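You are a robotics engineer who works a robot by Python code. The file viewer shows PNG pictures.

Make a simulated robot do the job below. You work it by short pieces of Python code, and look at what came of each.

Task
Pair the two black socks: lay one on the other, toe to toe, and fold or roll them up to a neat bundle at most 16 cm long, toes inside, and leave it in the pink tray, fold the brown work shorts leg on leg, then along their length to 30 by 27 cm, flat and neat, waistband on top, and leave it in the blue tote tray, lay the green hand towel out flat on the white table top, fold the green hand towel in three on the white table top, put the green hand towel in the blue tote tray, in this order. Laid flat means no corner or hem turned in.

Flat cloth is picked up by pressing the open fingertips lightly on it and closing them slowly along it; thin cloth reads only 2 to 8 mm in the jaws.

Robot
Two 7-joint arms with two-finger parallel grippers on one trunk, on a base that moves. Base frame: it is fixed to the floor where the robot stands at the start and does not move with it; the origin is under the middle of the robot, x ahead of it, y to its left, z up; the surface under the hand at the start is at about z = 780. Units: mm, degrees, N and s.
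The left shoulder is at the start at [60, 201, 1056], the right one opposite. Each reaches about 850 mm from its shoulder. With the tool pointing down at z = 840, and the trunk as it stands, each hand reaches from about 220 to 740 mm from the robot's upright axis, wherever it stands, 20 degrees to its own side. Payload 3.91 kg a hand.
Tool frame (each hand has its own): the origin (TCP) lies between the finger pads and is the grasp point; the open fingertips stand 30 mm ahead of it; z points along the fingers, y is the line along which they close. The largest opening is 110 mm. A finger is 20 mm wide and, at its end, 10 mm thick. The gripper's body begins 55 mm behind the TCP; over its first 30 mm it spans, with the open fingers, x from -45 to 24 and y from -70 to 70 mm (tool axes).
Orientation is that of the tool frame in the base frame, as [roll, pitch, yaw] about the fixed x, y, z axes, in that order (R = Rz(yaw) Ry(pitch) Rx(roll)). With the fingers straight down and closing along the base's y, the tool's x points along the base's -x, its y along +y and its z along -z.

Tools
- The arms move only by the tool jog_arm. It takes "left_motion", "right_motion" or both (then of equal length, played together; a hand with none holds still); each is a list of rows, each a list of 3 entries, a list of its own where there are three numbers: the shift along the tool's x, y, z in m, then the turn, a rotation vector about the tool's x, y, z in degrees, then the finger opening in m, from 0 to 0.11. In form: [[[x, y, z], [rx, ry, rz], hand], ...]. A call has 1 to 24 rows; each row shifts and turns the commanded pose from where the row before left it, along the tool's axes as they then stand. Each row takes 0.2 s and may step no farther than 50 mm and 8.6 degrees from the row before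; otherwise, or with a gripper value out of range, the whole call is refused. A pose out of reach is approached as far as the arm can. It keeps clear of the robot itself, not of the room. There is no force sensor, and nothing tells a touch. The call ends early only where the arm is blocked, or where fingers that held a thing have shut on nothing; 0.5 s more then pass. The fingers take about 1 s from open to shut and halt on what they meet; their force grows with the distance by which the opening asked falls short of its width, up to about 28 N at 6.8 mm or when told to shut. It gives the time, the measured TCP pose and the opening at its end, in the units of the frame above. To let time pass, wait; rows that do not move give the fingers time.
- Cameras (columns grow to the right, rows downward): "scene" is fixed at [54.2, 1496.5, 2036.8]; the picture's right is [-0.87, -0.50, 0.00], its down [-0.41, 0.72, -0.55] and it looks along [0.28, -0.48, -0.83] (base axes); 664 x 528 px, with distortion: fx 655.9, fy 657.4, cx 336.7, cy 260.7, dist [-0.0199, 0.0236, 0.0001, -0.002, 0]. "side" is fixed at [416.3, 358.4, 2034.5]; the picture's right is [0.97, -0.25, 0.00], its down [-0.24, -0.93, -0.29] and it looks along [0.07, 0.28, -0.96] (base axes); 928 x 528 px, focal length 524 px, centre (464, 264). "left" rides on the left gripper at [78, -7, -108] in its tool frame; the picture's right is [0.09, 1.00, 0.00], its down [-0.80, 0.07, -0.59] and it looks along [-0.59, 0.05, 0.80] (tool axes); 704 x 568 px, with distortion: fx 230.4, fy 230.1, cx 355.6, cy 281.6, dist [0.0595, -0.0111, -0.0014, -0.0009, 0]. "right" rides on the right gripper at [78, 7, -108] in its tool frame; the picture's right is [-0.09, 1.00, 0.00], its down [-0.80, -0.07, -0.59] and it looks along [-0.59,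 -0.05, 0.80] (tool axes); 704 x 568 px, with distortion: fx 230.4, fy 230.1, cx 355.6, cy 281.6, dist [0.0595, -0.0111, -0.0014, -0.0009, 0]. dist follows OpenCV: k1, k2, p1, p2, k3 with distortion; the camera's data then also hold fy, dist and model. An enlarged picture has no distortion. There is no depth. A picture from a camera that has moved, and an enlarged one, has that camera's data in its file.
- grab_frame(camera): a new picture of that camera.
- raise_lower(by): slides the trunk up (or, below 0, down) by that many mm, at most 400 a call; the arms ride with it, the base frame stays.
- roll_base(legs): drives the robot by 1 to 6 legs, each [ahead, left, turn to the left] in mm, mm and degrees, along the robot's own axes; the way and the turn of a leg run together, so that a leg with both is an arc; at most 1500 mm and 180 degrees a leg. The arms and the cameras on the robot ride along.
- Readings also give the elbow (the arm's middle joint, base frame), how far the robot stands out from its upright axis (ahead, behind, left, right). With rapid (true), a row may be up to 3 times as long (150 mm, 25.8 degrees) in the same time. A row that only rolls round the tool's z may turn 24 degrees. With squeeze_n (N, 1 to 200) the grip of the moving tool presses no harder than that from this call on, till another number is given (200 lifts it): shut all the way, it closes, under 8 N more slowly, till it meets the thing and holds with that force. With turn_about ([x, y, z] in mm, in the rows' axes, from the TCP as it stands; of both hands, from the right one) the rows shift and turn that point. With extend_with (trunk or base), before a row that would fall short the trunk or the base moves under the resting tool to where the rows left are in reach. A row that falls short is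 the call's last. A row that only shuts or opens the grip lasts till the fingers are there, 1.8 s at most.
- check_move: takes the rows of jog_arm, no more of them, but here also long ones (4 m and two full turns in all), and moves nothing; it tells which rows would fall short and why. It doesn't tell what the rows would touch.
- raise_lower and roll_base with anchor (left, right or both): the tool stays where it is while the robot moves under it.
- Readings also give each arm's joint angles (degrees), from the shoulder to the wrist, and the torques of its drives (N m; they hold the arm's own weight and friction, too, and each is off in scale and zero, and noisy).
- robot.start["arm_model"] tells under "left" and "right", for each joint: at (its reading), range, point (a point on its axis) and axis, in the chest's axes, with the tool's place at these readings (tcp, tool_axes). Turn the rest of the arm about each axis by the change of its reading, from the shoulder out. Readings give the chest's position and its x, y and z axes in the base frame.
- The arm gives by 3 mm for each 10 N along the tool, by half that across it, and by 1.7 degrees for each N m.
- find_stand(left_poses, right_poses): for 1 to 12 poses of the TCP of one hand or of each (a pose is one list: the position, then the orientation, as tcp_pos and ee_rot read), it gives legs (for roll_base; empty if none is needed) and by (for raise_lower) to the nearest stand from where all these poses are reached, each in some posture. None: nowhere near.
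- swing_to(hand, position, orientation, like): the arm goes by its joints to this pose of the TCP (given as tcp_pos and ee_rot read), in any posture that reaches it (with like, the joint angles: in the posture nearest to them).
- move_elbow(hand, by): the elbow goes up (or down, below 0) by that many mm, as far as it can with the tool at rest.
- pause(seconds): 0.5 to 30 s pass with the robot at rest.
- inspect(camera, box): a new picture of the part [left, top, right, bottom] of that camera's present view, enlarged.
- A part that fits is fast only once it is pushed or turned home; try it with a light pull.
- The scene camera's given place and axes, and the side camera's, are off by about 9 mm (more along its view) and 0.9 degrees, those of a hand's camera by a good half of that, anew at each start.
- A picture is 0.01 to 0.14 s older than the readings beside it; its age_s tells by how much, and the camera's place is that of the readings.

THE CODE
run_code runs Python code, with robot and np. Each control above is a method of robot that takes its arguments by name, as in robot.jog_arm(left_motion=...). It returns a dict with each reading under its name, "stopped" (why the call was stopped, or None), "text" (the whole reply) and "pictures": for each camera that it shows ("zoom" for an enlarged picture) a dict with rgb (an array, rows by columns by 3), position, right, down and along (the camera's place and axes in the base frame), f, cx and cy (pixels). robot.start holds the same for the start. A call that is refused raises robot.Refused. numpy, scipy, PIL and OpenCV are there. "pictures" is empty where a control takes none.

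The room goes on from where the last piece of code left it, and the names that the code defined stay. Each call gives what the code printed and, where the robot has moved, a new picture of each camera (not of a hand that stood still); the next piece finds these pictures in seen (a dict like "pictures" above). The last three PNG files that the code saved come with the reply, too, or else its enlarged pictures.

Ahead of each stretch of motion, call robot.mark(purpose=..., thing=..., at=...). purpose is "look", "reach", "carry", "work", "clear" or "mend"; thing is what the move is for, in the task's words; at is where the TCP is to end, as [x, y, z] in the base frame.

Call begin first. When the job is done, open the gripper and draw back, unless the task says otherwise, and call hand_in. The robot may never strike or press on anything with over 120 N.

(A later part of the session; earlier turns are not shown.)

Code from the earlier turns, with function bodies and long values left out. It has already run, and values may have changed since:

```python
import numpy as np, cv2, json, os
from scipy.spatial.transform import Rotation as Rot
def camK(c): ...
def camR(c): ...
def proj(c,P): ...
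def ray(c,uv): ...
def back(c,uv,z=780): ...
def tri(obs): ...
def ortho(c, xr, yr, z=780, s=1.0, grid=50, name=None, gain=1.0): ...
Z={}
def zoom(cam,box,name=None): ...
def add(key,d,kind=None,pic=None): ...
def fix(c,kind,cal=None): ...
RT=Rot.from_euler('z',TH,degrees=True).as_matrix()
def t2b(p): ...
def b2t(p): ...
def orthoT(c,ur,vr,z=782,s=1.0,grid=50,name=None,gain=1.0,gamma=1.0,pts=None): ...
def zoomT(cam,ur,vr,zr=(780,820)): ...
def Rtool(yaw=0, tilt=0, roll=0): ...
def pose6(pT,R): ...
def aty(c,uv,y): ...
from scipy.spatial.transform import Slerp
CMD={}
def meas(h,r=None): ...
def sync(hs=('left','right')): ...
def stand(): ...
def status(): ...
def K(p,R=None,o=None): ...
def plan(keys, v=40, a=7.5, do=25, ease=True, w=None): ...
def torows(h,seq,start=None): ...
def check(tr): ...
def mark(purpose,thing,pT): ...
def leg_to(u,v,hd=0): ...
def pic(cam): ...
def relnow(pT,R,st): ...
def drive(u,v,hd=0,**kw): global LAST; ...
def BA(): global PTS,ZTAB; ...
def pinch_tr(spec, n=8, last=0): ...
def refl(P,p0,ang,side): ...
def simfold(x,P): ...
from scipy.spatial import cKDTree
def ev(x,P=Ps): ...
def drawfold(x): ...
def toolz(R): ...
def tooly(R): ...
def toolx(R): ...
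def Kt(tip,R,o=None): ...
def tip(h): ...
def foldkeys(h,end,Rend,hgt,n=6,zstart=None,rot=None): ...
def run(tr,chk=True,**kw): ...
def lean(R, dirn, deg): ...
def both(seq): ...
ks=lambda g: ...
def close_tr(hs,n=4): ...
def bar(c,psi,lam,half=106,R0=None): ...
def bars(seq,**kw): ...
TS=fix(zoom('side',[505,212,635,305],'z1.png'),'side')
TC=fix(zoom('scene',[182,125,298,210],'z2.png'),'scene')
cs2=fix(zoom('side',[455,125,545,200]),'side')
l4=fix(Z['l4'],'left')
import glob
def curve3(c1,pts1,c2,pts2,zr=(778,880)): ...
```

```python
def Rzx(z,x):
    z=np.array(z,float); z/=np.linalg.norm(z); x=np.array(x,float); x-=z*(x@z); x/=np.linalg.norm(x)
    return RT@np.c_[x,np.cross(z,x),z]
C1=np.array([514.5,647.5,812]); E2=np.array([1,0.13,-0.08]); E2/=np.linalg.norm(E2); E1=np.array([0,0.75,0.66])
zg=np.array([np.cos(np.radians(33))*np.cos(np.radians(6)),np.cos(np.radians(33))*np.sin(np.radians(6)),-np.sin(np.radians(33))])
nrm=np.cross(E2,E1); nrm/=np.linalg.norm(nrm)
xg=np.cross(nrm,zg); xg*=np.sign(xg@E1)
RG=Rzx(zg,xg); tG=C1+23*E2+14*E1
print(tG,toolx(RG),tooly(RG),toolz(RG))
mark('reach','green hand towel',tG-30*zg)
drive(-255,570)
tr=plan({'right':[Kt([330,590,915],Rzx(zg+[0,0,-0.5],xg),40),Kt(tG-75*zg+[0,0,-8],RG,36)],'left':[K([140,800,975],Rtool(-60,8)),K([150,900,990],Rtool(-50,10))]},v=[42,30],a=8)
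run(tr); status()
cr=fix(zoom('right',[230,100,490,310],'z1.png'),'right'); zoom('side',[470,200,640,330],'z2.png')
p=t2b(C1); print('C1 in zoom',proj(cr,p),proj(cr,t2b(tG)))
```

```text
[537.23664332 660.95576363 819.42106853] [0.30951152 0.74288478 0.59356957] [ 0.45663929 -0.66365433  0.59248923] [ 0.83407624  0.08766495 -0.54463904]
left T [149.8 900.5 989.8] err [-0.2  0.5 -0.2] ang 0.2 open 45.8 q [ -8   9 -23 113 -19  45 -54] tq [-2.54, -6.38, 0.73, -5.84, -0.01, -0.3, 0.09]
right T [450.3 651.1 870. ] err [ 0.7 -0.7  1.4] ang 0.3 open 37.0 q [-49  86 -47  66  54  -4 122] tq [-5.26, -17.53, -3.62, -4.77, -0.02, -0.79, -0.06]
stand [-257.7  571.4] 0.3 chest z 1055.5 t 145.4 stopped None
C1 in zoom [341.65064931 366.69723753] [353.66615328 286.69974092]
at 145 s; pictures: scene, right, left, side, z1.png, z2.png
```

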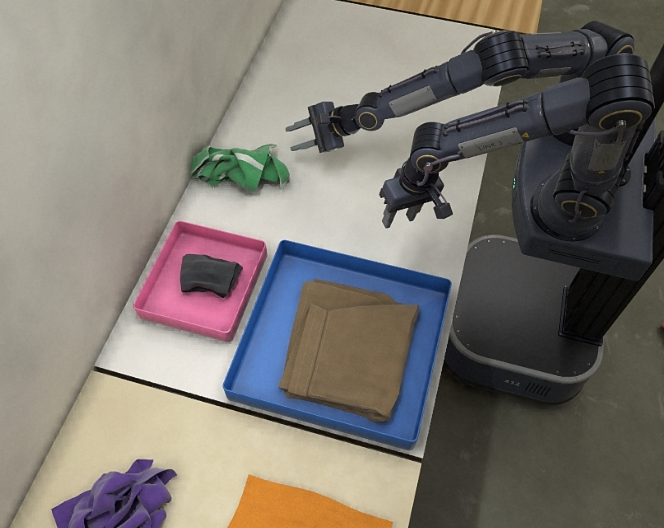

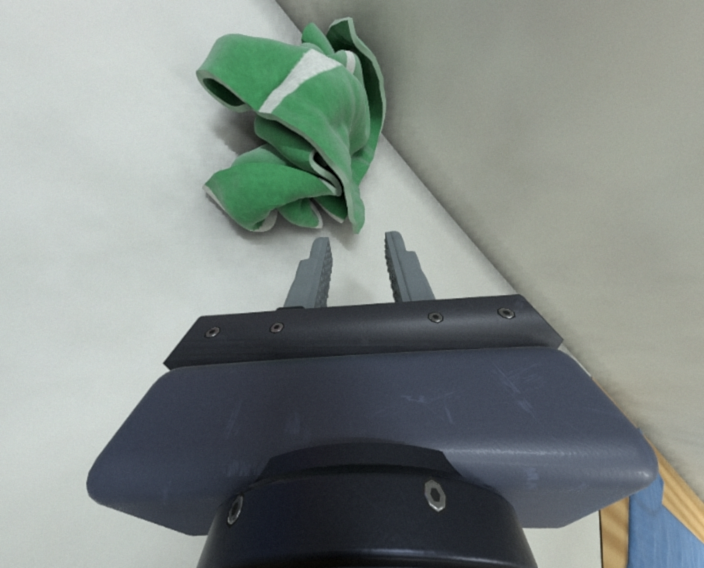

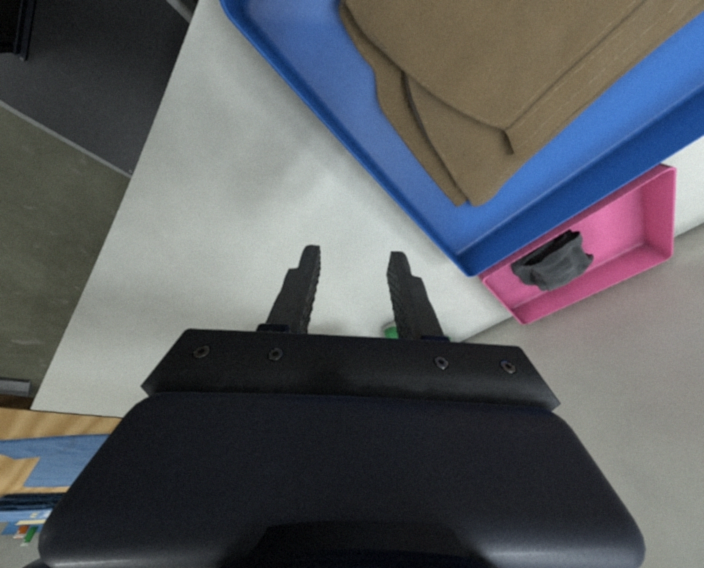

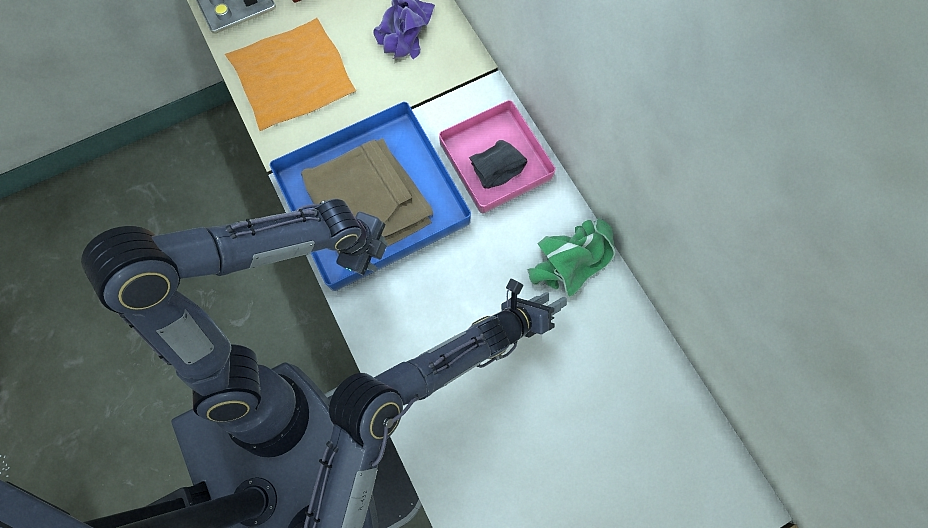

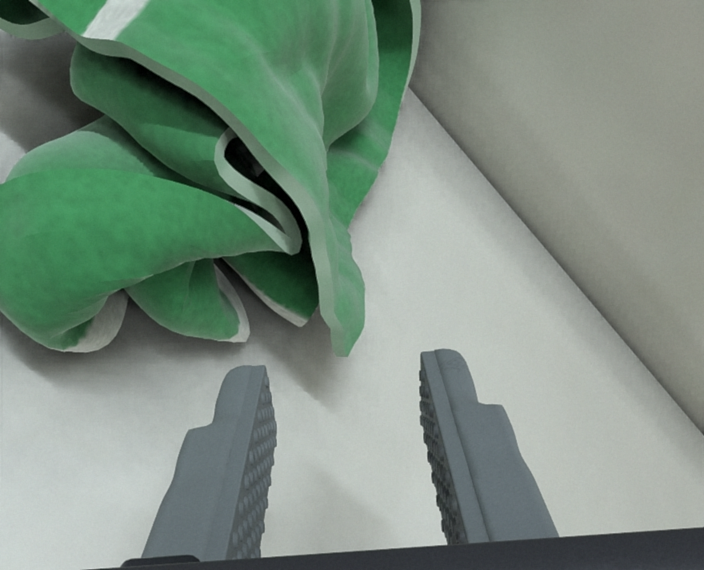

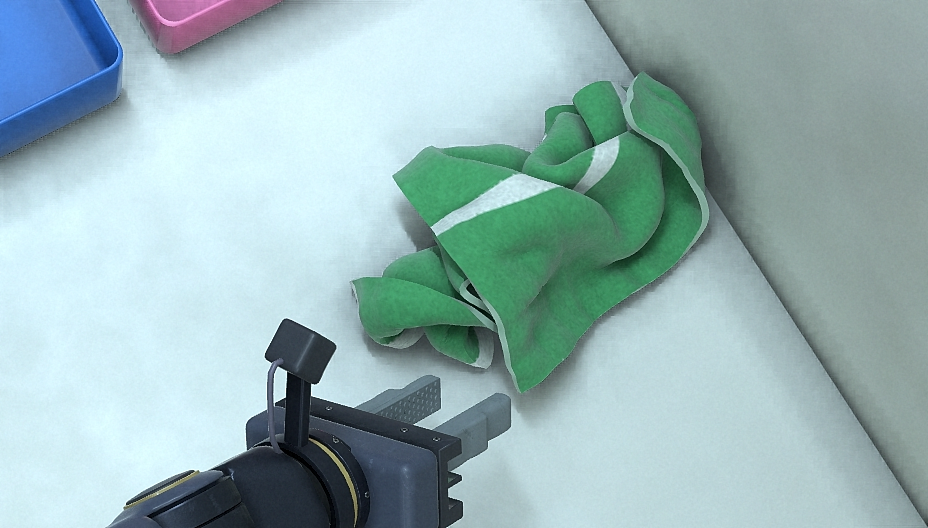

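```python
tG2=tG+[0,0.5,1.0]
run(plan({'right':[Kt(tG2-30*zg+[0,0,-3],RG,32),Kt(tG2,RG,30)]},v=[22,14]))
run(close_tr(['right'],n=1)); status()
cr=fix(zoom('right',[230,100,490,310],'z1.png'),'right'); zoom('side',[500,220,620,320],'z2.png');
```

```text
left T [149.9 900.5 989.8] err [-0.1  0.5 -0.2] ang 0.2 open 45.8 q [ -8   9 -23 113 -19  45 -54] tq [-2.31, -6.73, 0.41, -5.8, 0.01, -0.22, 0.05]
right T [512.5 658.  837.4] err [ 0.3 -0.8  0.6] ang 0.3 open 0.0 q [-42 103 -71  42  60  12 138] tq [-5.95, -19.37, -4.19, -3.8, 0.12, -0.84, -0.02]
stand [-257.7  571.4] 0.3 chest z 1055.5 t 147.9 stopped None
at 148 s; pictures: scene, right, side, z1.png, z2.png
```

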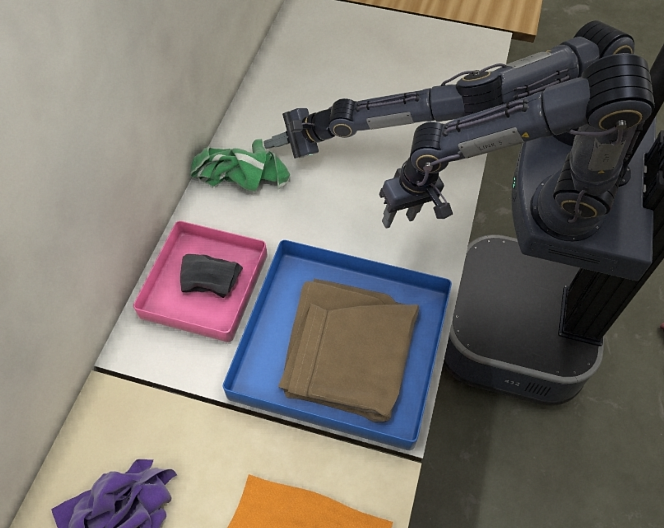

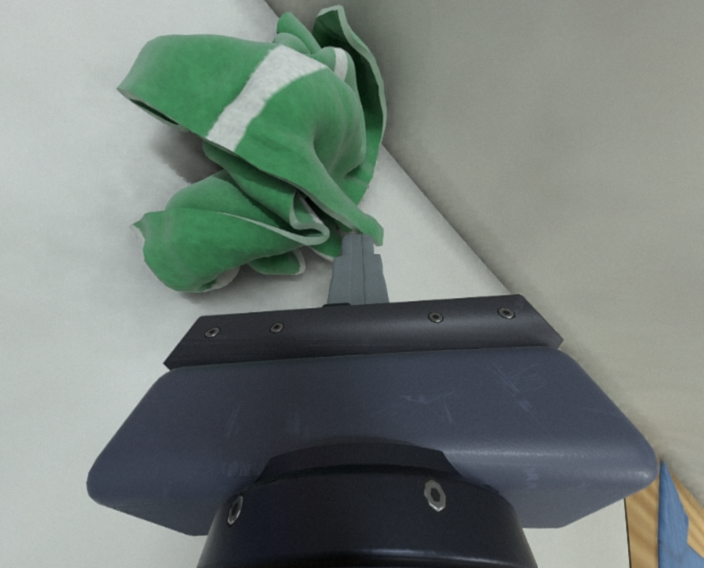

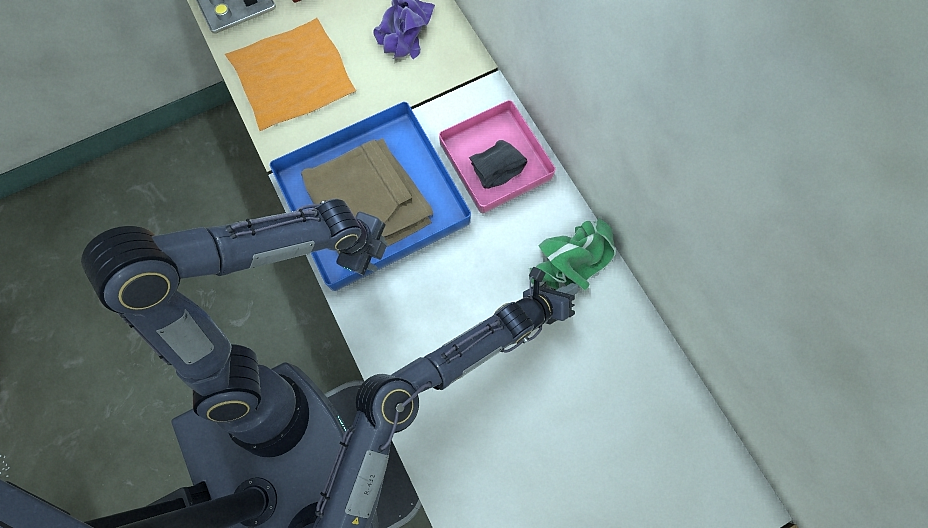

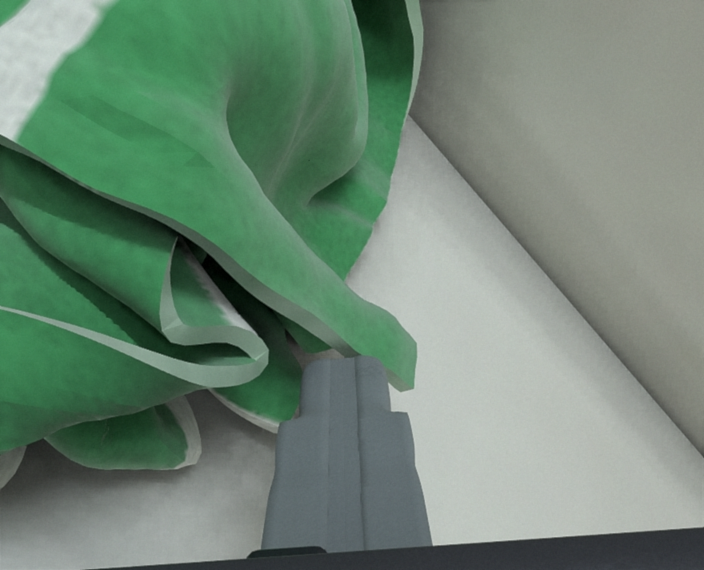

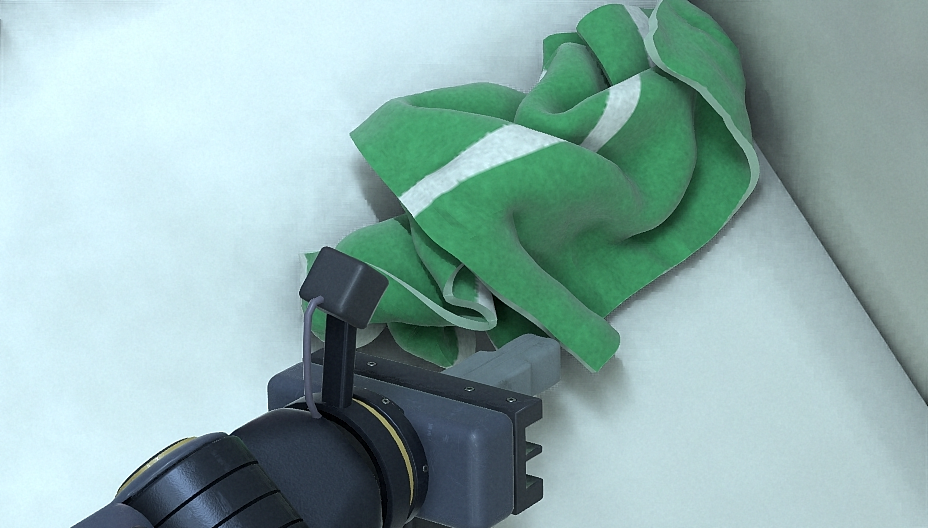

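```python
mark('mend','green hand towel',tG2-62*zg)
run(plan({'right':[Kt(tG2-20*zg,RG,6),Kt(tG2-34*zg+[0,-4,2],RG,44)]},v=[15,12],do=22)); status()
cr=fix(zoom('right',[250,130,460,300],'z1.png'),'right'); TS=fix(zoom('side',[525,240,625,310],'z2.png'),'side'); TC=fix(zoom('scene',[205,115,310,195],'z3.png'),'scene')
```

```text
left T [149.8 900.5 989.8] err [-0.2  0.5 -0.2] ang 0.2 open 45.8 q [ -8   9 -23 113 -19  45 -54] tq [-2.5, -6.82, 0.43, -5.71, 0.0, -0.27, 0.07]
right T [483.5 651.6 858.9] err [-0.4 -0.2  1.6] ang 0.3 open 43.9 q [-46  93 -57  56  60   4 124] tq [-5.81, -17.69, -4.85, -4.73, 0.17, -0.7, 0.01]
stand [-257.6  571.4] 0.3 chest z 1055.5 t 149.3 stopped None
at 149 s; pictures: scene, right, side, z1.png, z2.png, z3.png
```

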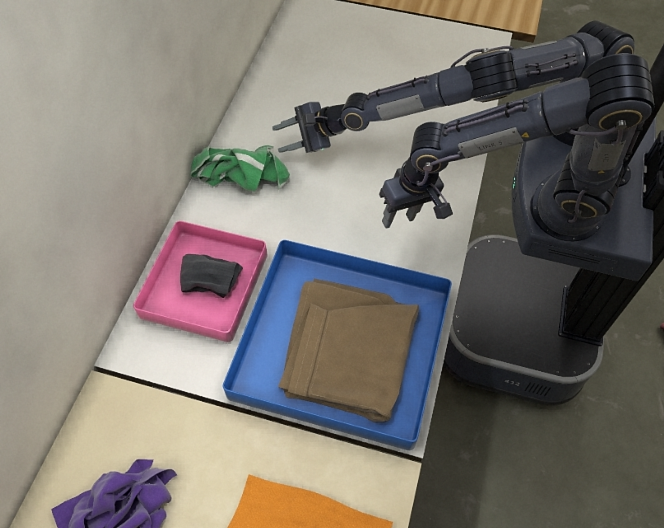

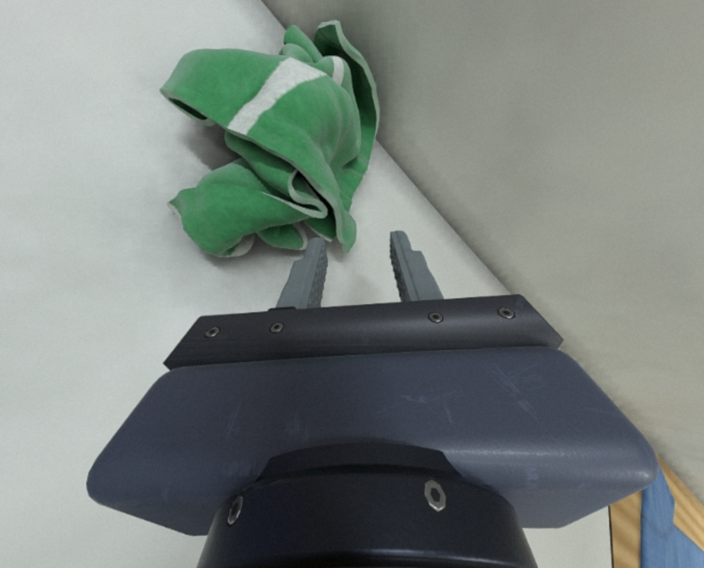

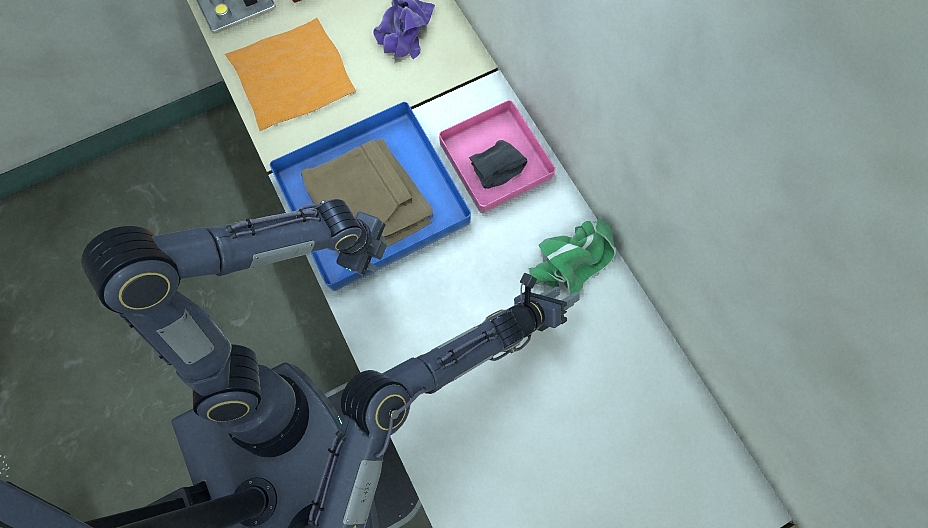

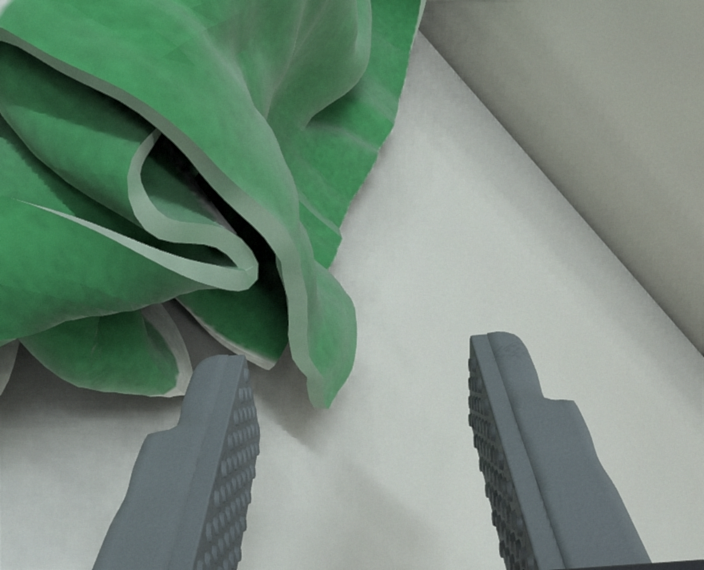

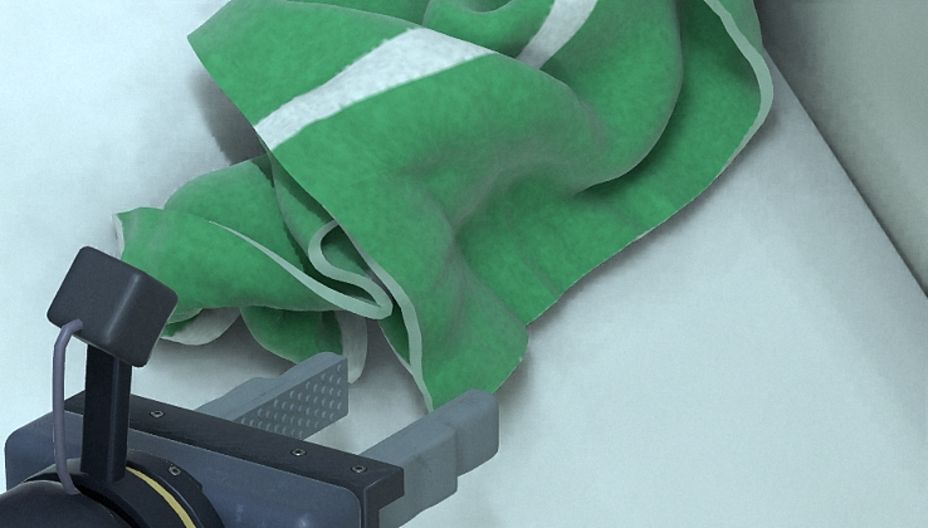

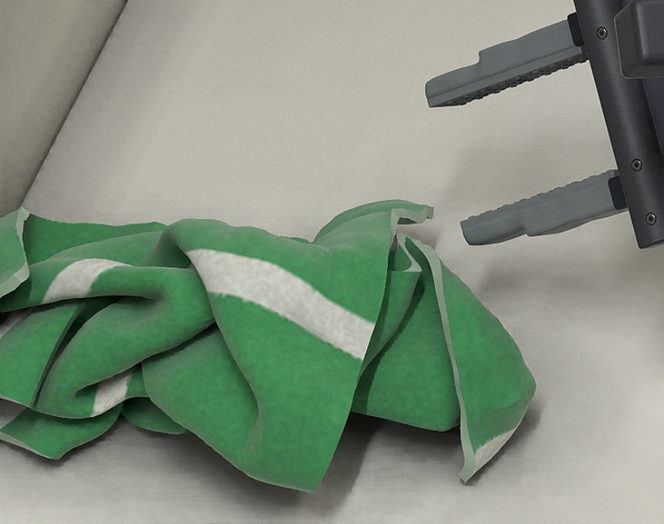

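```python
X,e=tri([(cr,(321,408)),(TC,(431,212))]); C1=b2t(X); print('C1',C1.round(1),e)
A=curve3(cr,[(316,392),(305,360),(298,330),(296,295),(285,250),(265,218)],TS,[(432,412),(424,385),(415,365),(415,335),(400,298),(375,268),(340,222)])
B=curve3(cr,[(337,393),(352,368),(356,335),(350,300),(332,273)],TC,[(431,207),(410,201),(385,201),(355,209),(330,224),(315,242)])
print(A.round(1)); print(B.round(1))
Rt=RT.T@CMD['right'][1]; t0=tip('right')
print(((np.vstack([C1,A[:,:3],B[:,:3]])-t0)@Rt).round(1))
```

```text
C1 [524.6 649.6 803.4] [0.5604957050940931, 0.5604957050941334]
[[5.221e+02 6.549e+02 8.120e+02 4.000e-01]
 [5.217e+02 6.632e+02 8.195e+02 1.000e-01]
 [5.234e+02 6.694e+02 8.240e+02 2.000e-01]
 [5.237e+02 6.755e+02 8.325e+02 2.000e-01]
 [5.218e+02 6.840e+02 8.430e+02 1.000e-01]
 [5.182e+02 6.911e+02 8.500e+02 4.000e-01]]
[[5.313e+02 6.481e+02 8.045e+02 2.000e-01]
 [5.433e+02 6.472e+02 8.010e+02 1.000e-01]
 [5.576e+02 6.497e+02 7.950e+02 1.100e+00]
 [5.534e+02 6.599e+02 8.090e+02 5.200e+00]
 [5.501e+02 6.690e+02 8.155e+02 0.000e+00]]
[[-21.1 -11.8  33.1]
 [-12.8 -11.4  26.8]
 [ -2.3 -12.6  23.1]
 [  5.5 -13.3  22.7]
 [ 15.2 -12.2  18.8]
 [ 27.2 -12.5  12.3]
 [ 35.5 -14.7   6.1]
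 [-19.4  -7.1  38. ]
 [-18.4  -3.1  49.8]
 [-15.8  -1.8  65.2]
 [ -1.2  -2.2  55. ]
 [  8.4  -5.9  49.5]]
at 149 s; pictures: none, as the robot has not moved
```

```python
mark('mend','green hand towel',t0+Rt@[-7,-8,17])
run(plan({'right':[Kt(t0+Rt@[-7,-10,8],RG,40),Kt(t0+Rt@[-7,-10,30],RG,36),Kt(t0+Rt@[-7,-7.5,47],RG,33)]},v=[10,12,10]))
run(close_tr(['right'],n=2)); status()
cr=fix(zoom('right',[250,130,460,300],'z1.png'),'right'); zoom('side',[525,240,625,310],'z2.png');
```

```text
left T [149.8 900.5 989.8] err [-0.2  0.5 -0.2] ang 0.2 open 45.8 q [ -8   9 -23 113 -19  45 -54] tq [-2.61, -6.86, 0.57, -5.92, -0.04, -0.26, 0.0]
right T [517.3 655.5 824. ] err [-0.1 -0.2  0.9] ang 0.4 open 2.9 q [-40 105 -74  39  61  12 140] tq [-5.86, -19.25, -4.51, -3.1, 0.1, -0.81, -0.06]
stand [-257.7  571.4] 0.3 chest z 1055.5 t 152.3 stopped None
at 152 s; pictures: scene, right, side, z1.png, z2.png
```

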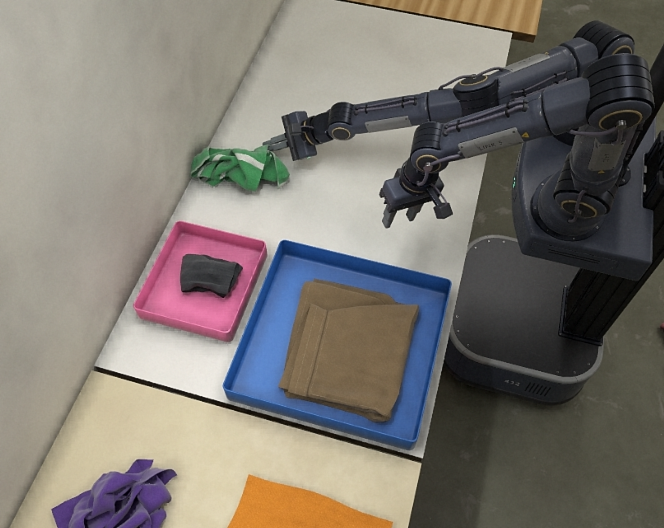

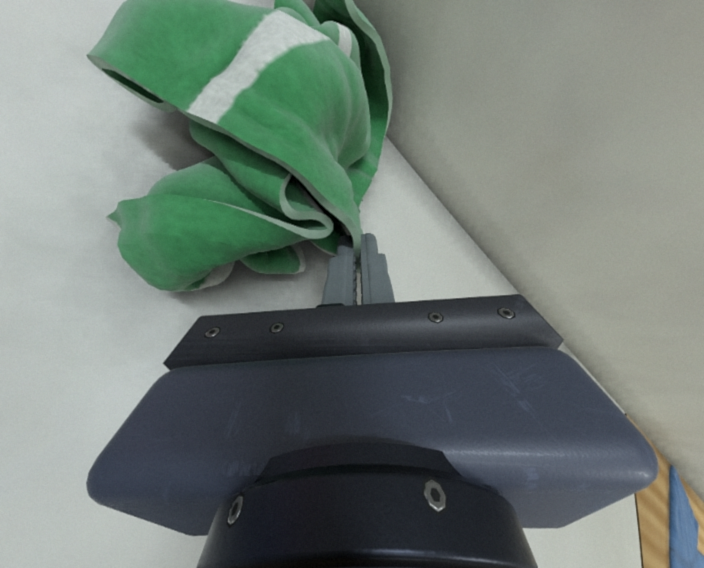

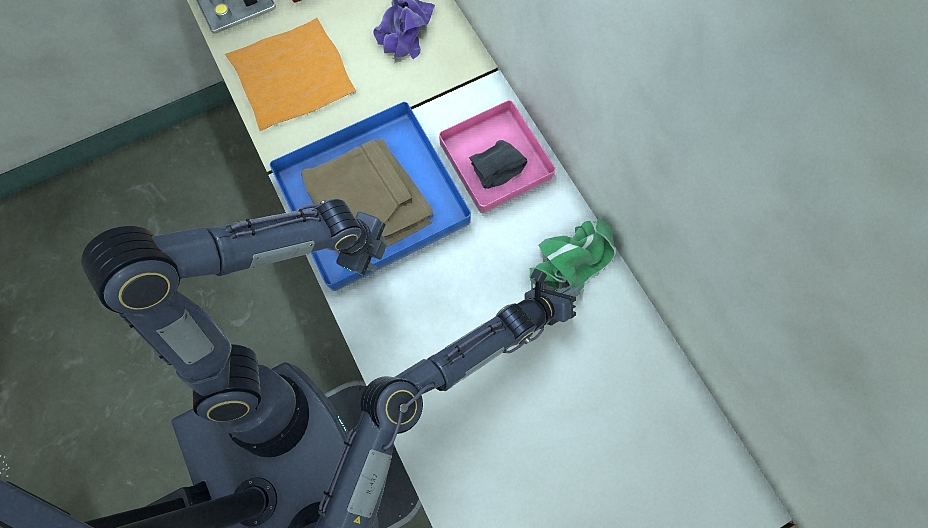

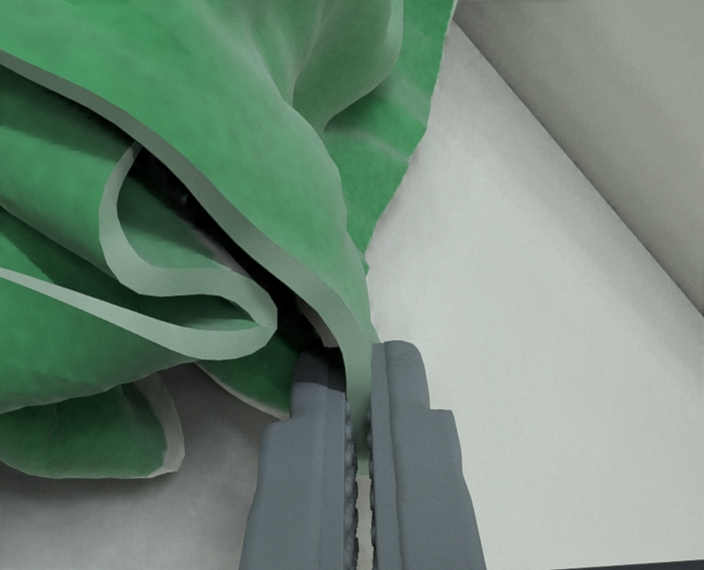

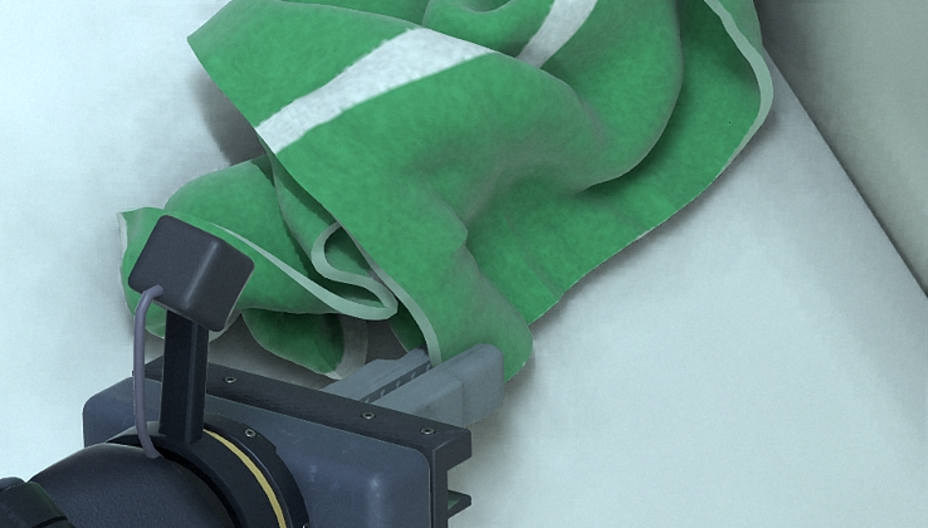

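```python
RH=Rtool(-90,50)
mark('work','green hand towel',[270,560,1365])
tr=plan({'right':[Kt([525,650,870],RG),Kt([460,615,1040],Slerp([0,1],Rot.from_matrix([RG,RH]))(0.5).as_matrix()),Kt([360,575,1230],RH),Kt([295,560,1345],RH)]},v=[25,38,40,32])
run(tr); status()
zoom('scene',[150,0,430,230],'z1.png'); zoom('side',[440,200,720,400],'z2.png');
```

```text
left T [149.8 900.5 989.8] err [-0.2  0.5 -0.2] ang 0.2 open 45.8 q [ -8   9 -23 113 -19  45 -54] tq [-2.66, -7.47, 0.49, -5.4, -0.01, -0.26, 0.06]
right T [ 271.8  559.  1365.5] err [-0.3 -1.   1.2] ang 0.3 open 2.7 q [-83  46 -90  58  23  67  98] tq [-2.85, -8.24, -3.6, -6.08, -0.08, -0.85, -0.1]
stand [-257.7  571.4] 0.3 chest z 1055.6 t 157.0 stopped None
at 158 s; pictures: scene, right, side, z1.png, z2.png
```

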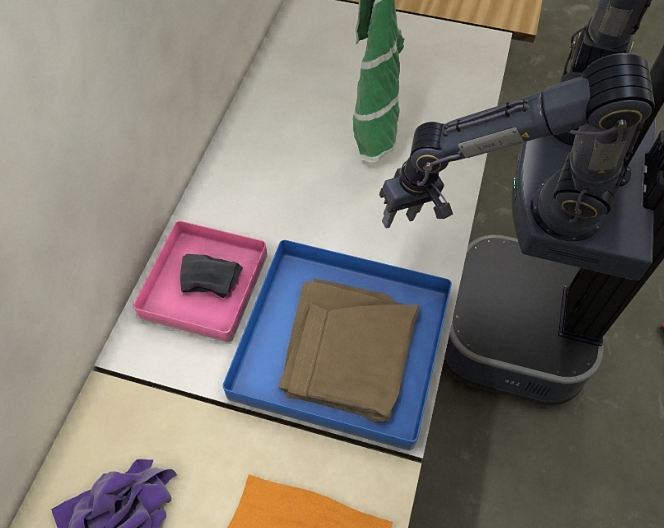

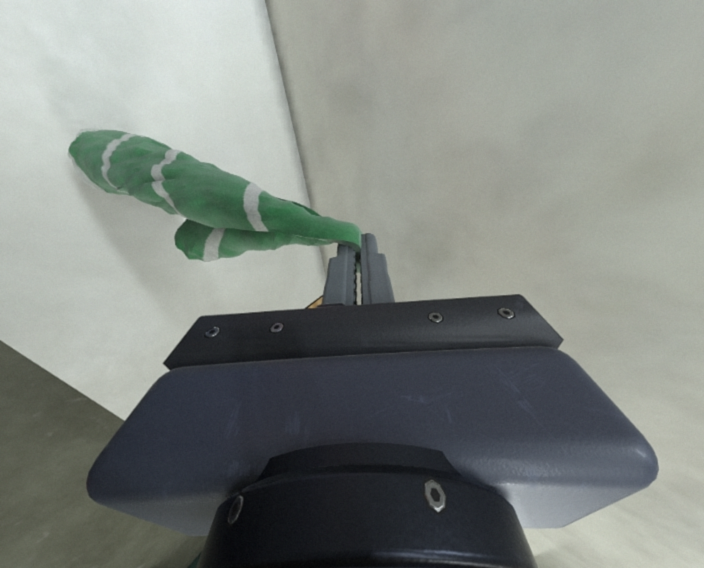

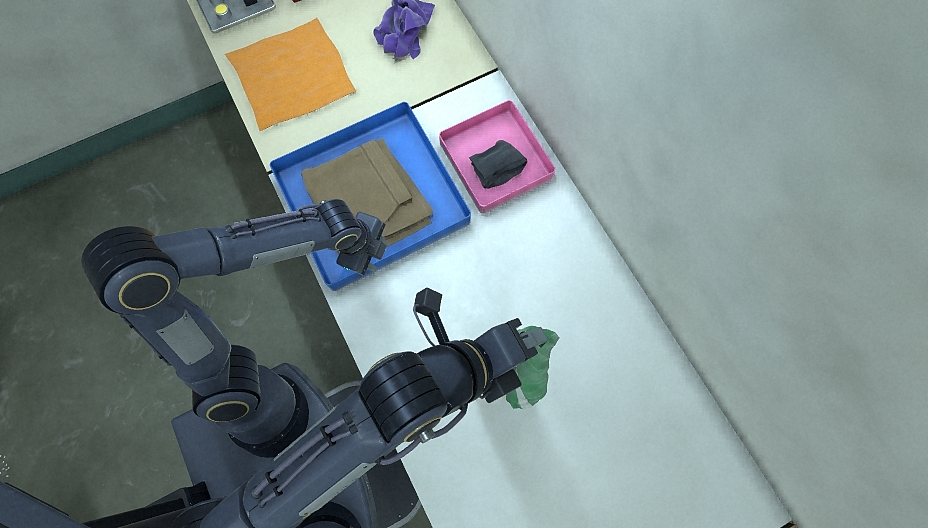

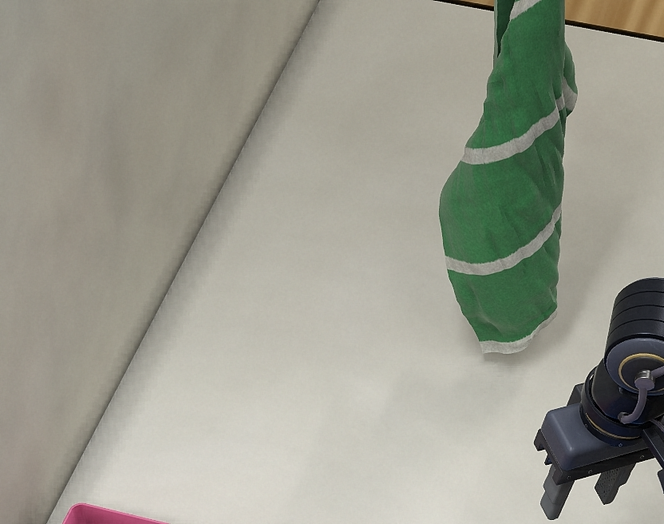

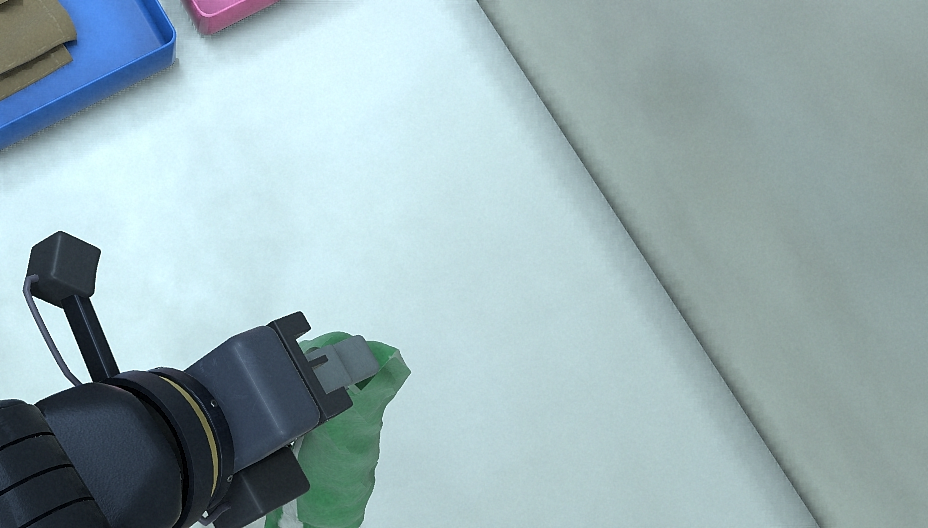

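```python
LAST=robot.pause(seconds=1.5)
TC=fix(zoom('scene',[280,0,480,180],'z1.png'),'scene'); cr=fix(zoom('right',[30,80,380,330],'z2.png'),'right'); zoom('side',[470,300,620,440],'z3.png');
```

```text
at 163 s; pictures: scene, side, z1.png, z2.png, z3.png
```

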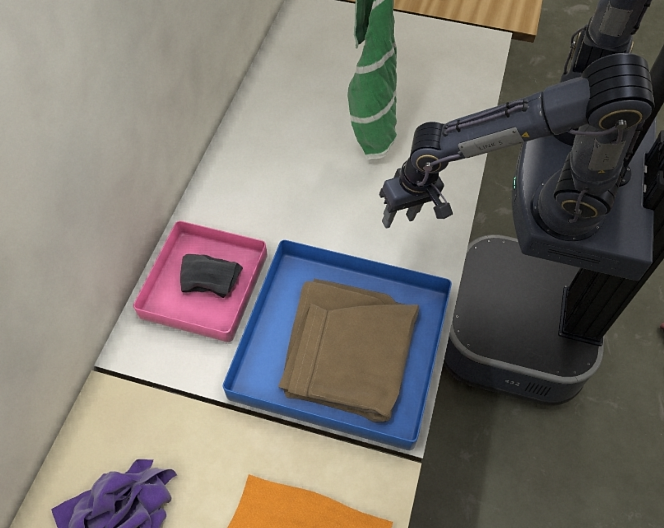

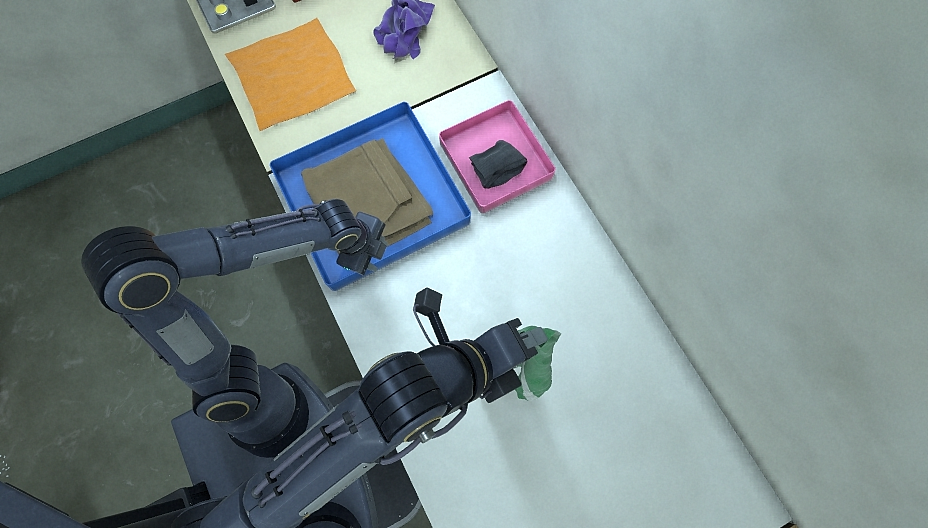

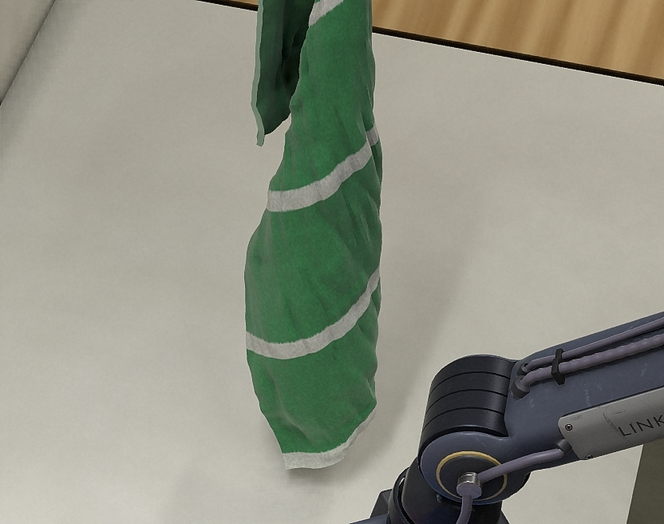

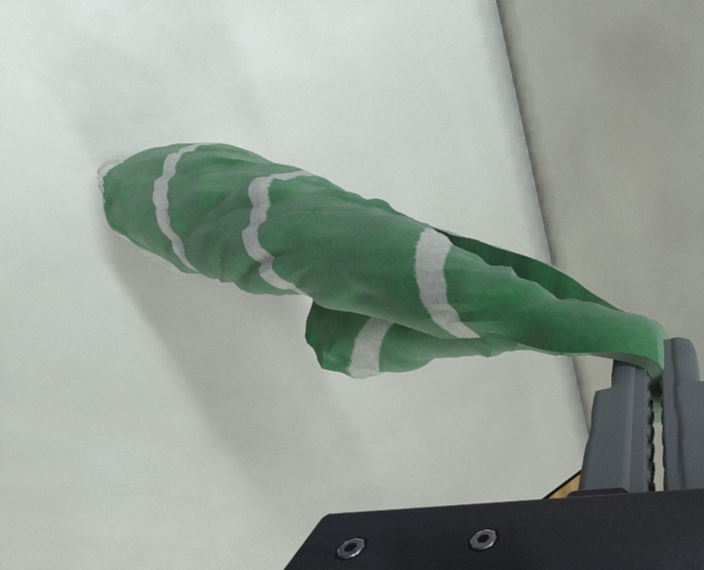

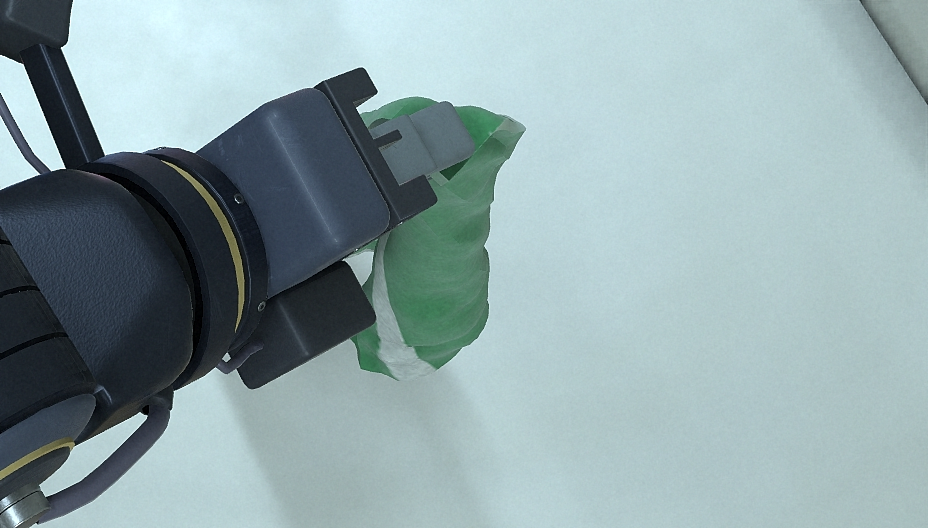

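```python
TC=fix(zoom('scene',[280,0,480,180]),'scene'); TS=fix(zoom('side',[470,300,620,440]),'side'); cr=fix(zoom('right',[30,80,380,330]),'right')
for n,o in dict(C4=[(TS,(524,128)),(TC,(260,145))],low=[(TC,(287,468)),(cr,(100,170))]).items():
    X,e=tri(o); print(n,b2t(X).round(0),np.round(e,1))
def atv(c,uv,v):
    d=ray(c,uv)[0]@RT; p=b2t(c['position']); return p+d*(v-p[1])/d[1]
for uv in [(260,145),(287,468),(247,340),(268,200),(310,15),(375,405)]: print(uv,[atv(TC,uv,v).round(0) for v in(540,570,600)])
print(tip('right'))
```

```text
C4 [ 361.  562. 1086.] [21.9 21.9]
low [270. 618. 791.] [22.1 22.1]
(260, 145) [array([ 345.,  540., 1063.]), array([ 338.,  570., 1088.]), array([ 331.,  600., 1113.])]
(287, 468) [array([308., 540., 700.]), array([302., 570., 735.]), array([296., 600., 769.])]
(247, 340) [array([351., 540., 853.]), array([343., 570., 883.]), array([336., 600., 914.])]
(268, 200) [array([ 337.,  540., 1010.]), array([ 330.,  570., 1037.]), array([ 323.,  600., 1064.])]
(310, 15) [array([ 312.,  540., 1185.]), array([ 305.,  570., 1208.]), array([ 299.,  600., 1230.])]
(375, 405) [array([233., 540., 807.]), array([228., 570., 839.]), array([224., 600., 871.])]
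[ 295.  560. 1345.]
at 167 s; pictures: 243_zoom.png, 244_zoom.png, 245_zoom.png
```

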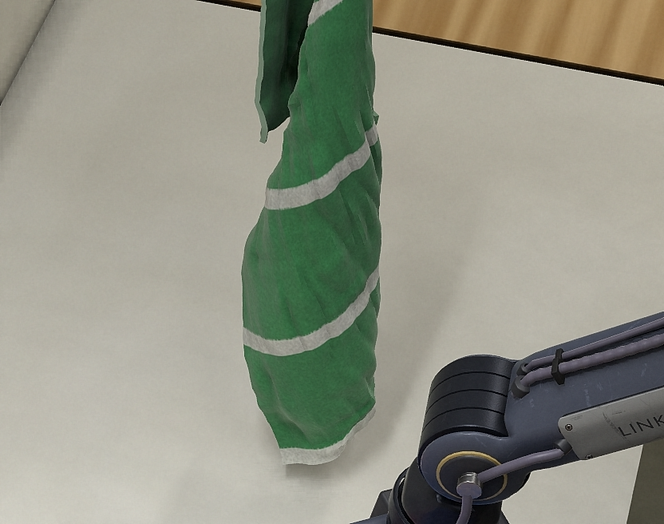

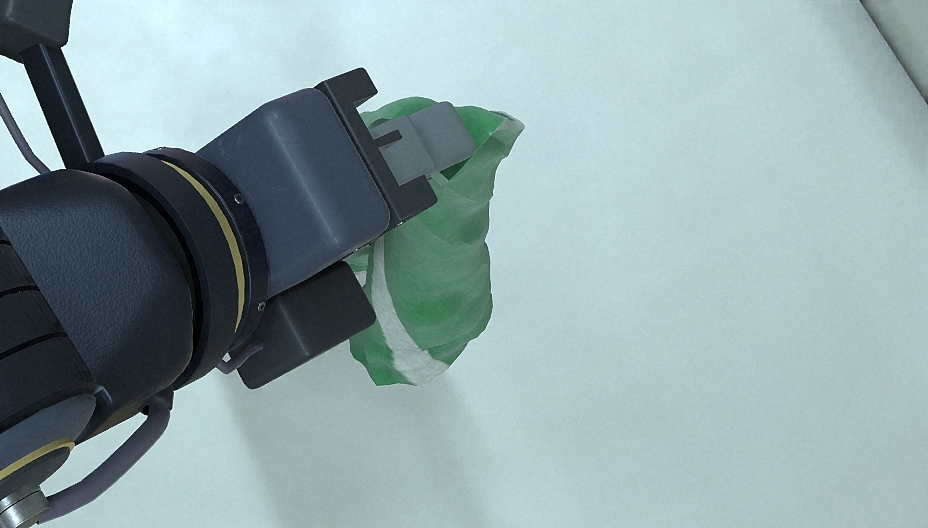

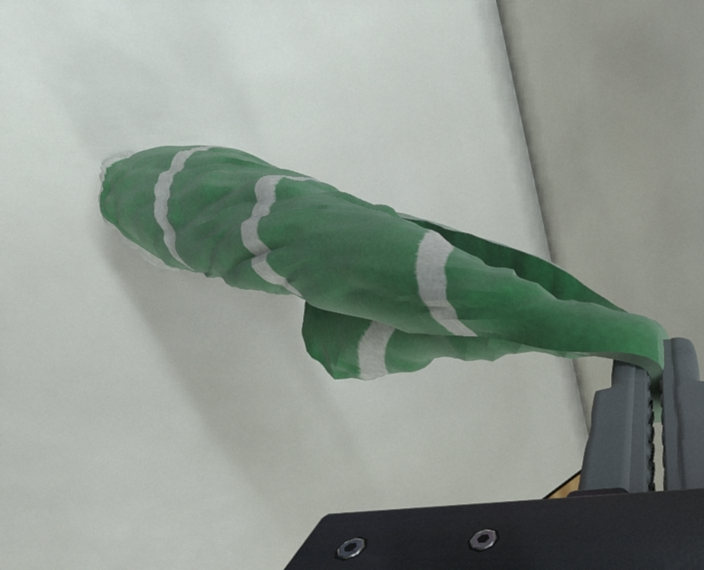

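```python
RLg=Rzx([0.12,-1,-0.1],[0,0,-1])
mark('reach','green hand towel',[333,600,1103])
tr=plan({'left':[Kt([260,830,1030],Slerp([0,1],Rot.from_matrix([CMD['left'][1],RLg]))(0.55).as_matrix()),Kt([328,700,1110],RLg,46)]},v=40,a=8)
run(tr); status()
cl=fix(zoom('left',[220,60,490,320],'z1.png'),'left'); TC=fix(zoom('scene',[320,0,420,100],'z2.png'),'scene'); TS=fix(zoom('side',[490,290,590,410],'z3.png'),'side')
```

```text
left T [ 324.2  729.6 1113.7] err [-0.2 -0.   0.7] ang 0.2 open 45.8 q [  17   41    6   73   61   83 -116] tq [-4.8, -15.9, 2.03, -5.48, 0.95, 0.53, 0.01]
right T [ 270.7  558.7 1365.7] err [-1.3 -1.3  1.4] ang 0.3 open 2.7 q [-83  46 -91  58  23  67  98] tq [-2.04, -7.57, -3.0, -6.5, -0.01, -0.81, -0.08]
stand [-257.7  571.4] 0.3 chest z 1055.2 t 170.5 stopped None
at 171 s; pictures: scene, left, side, z1.png, z2.png, z3.png
```

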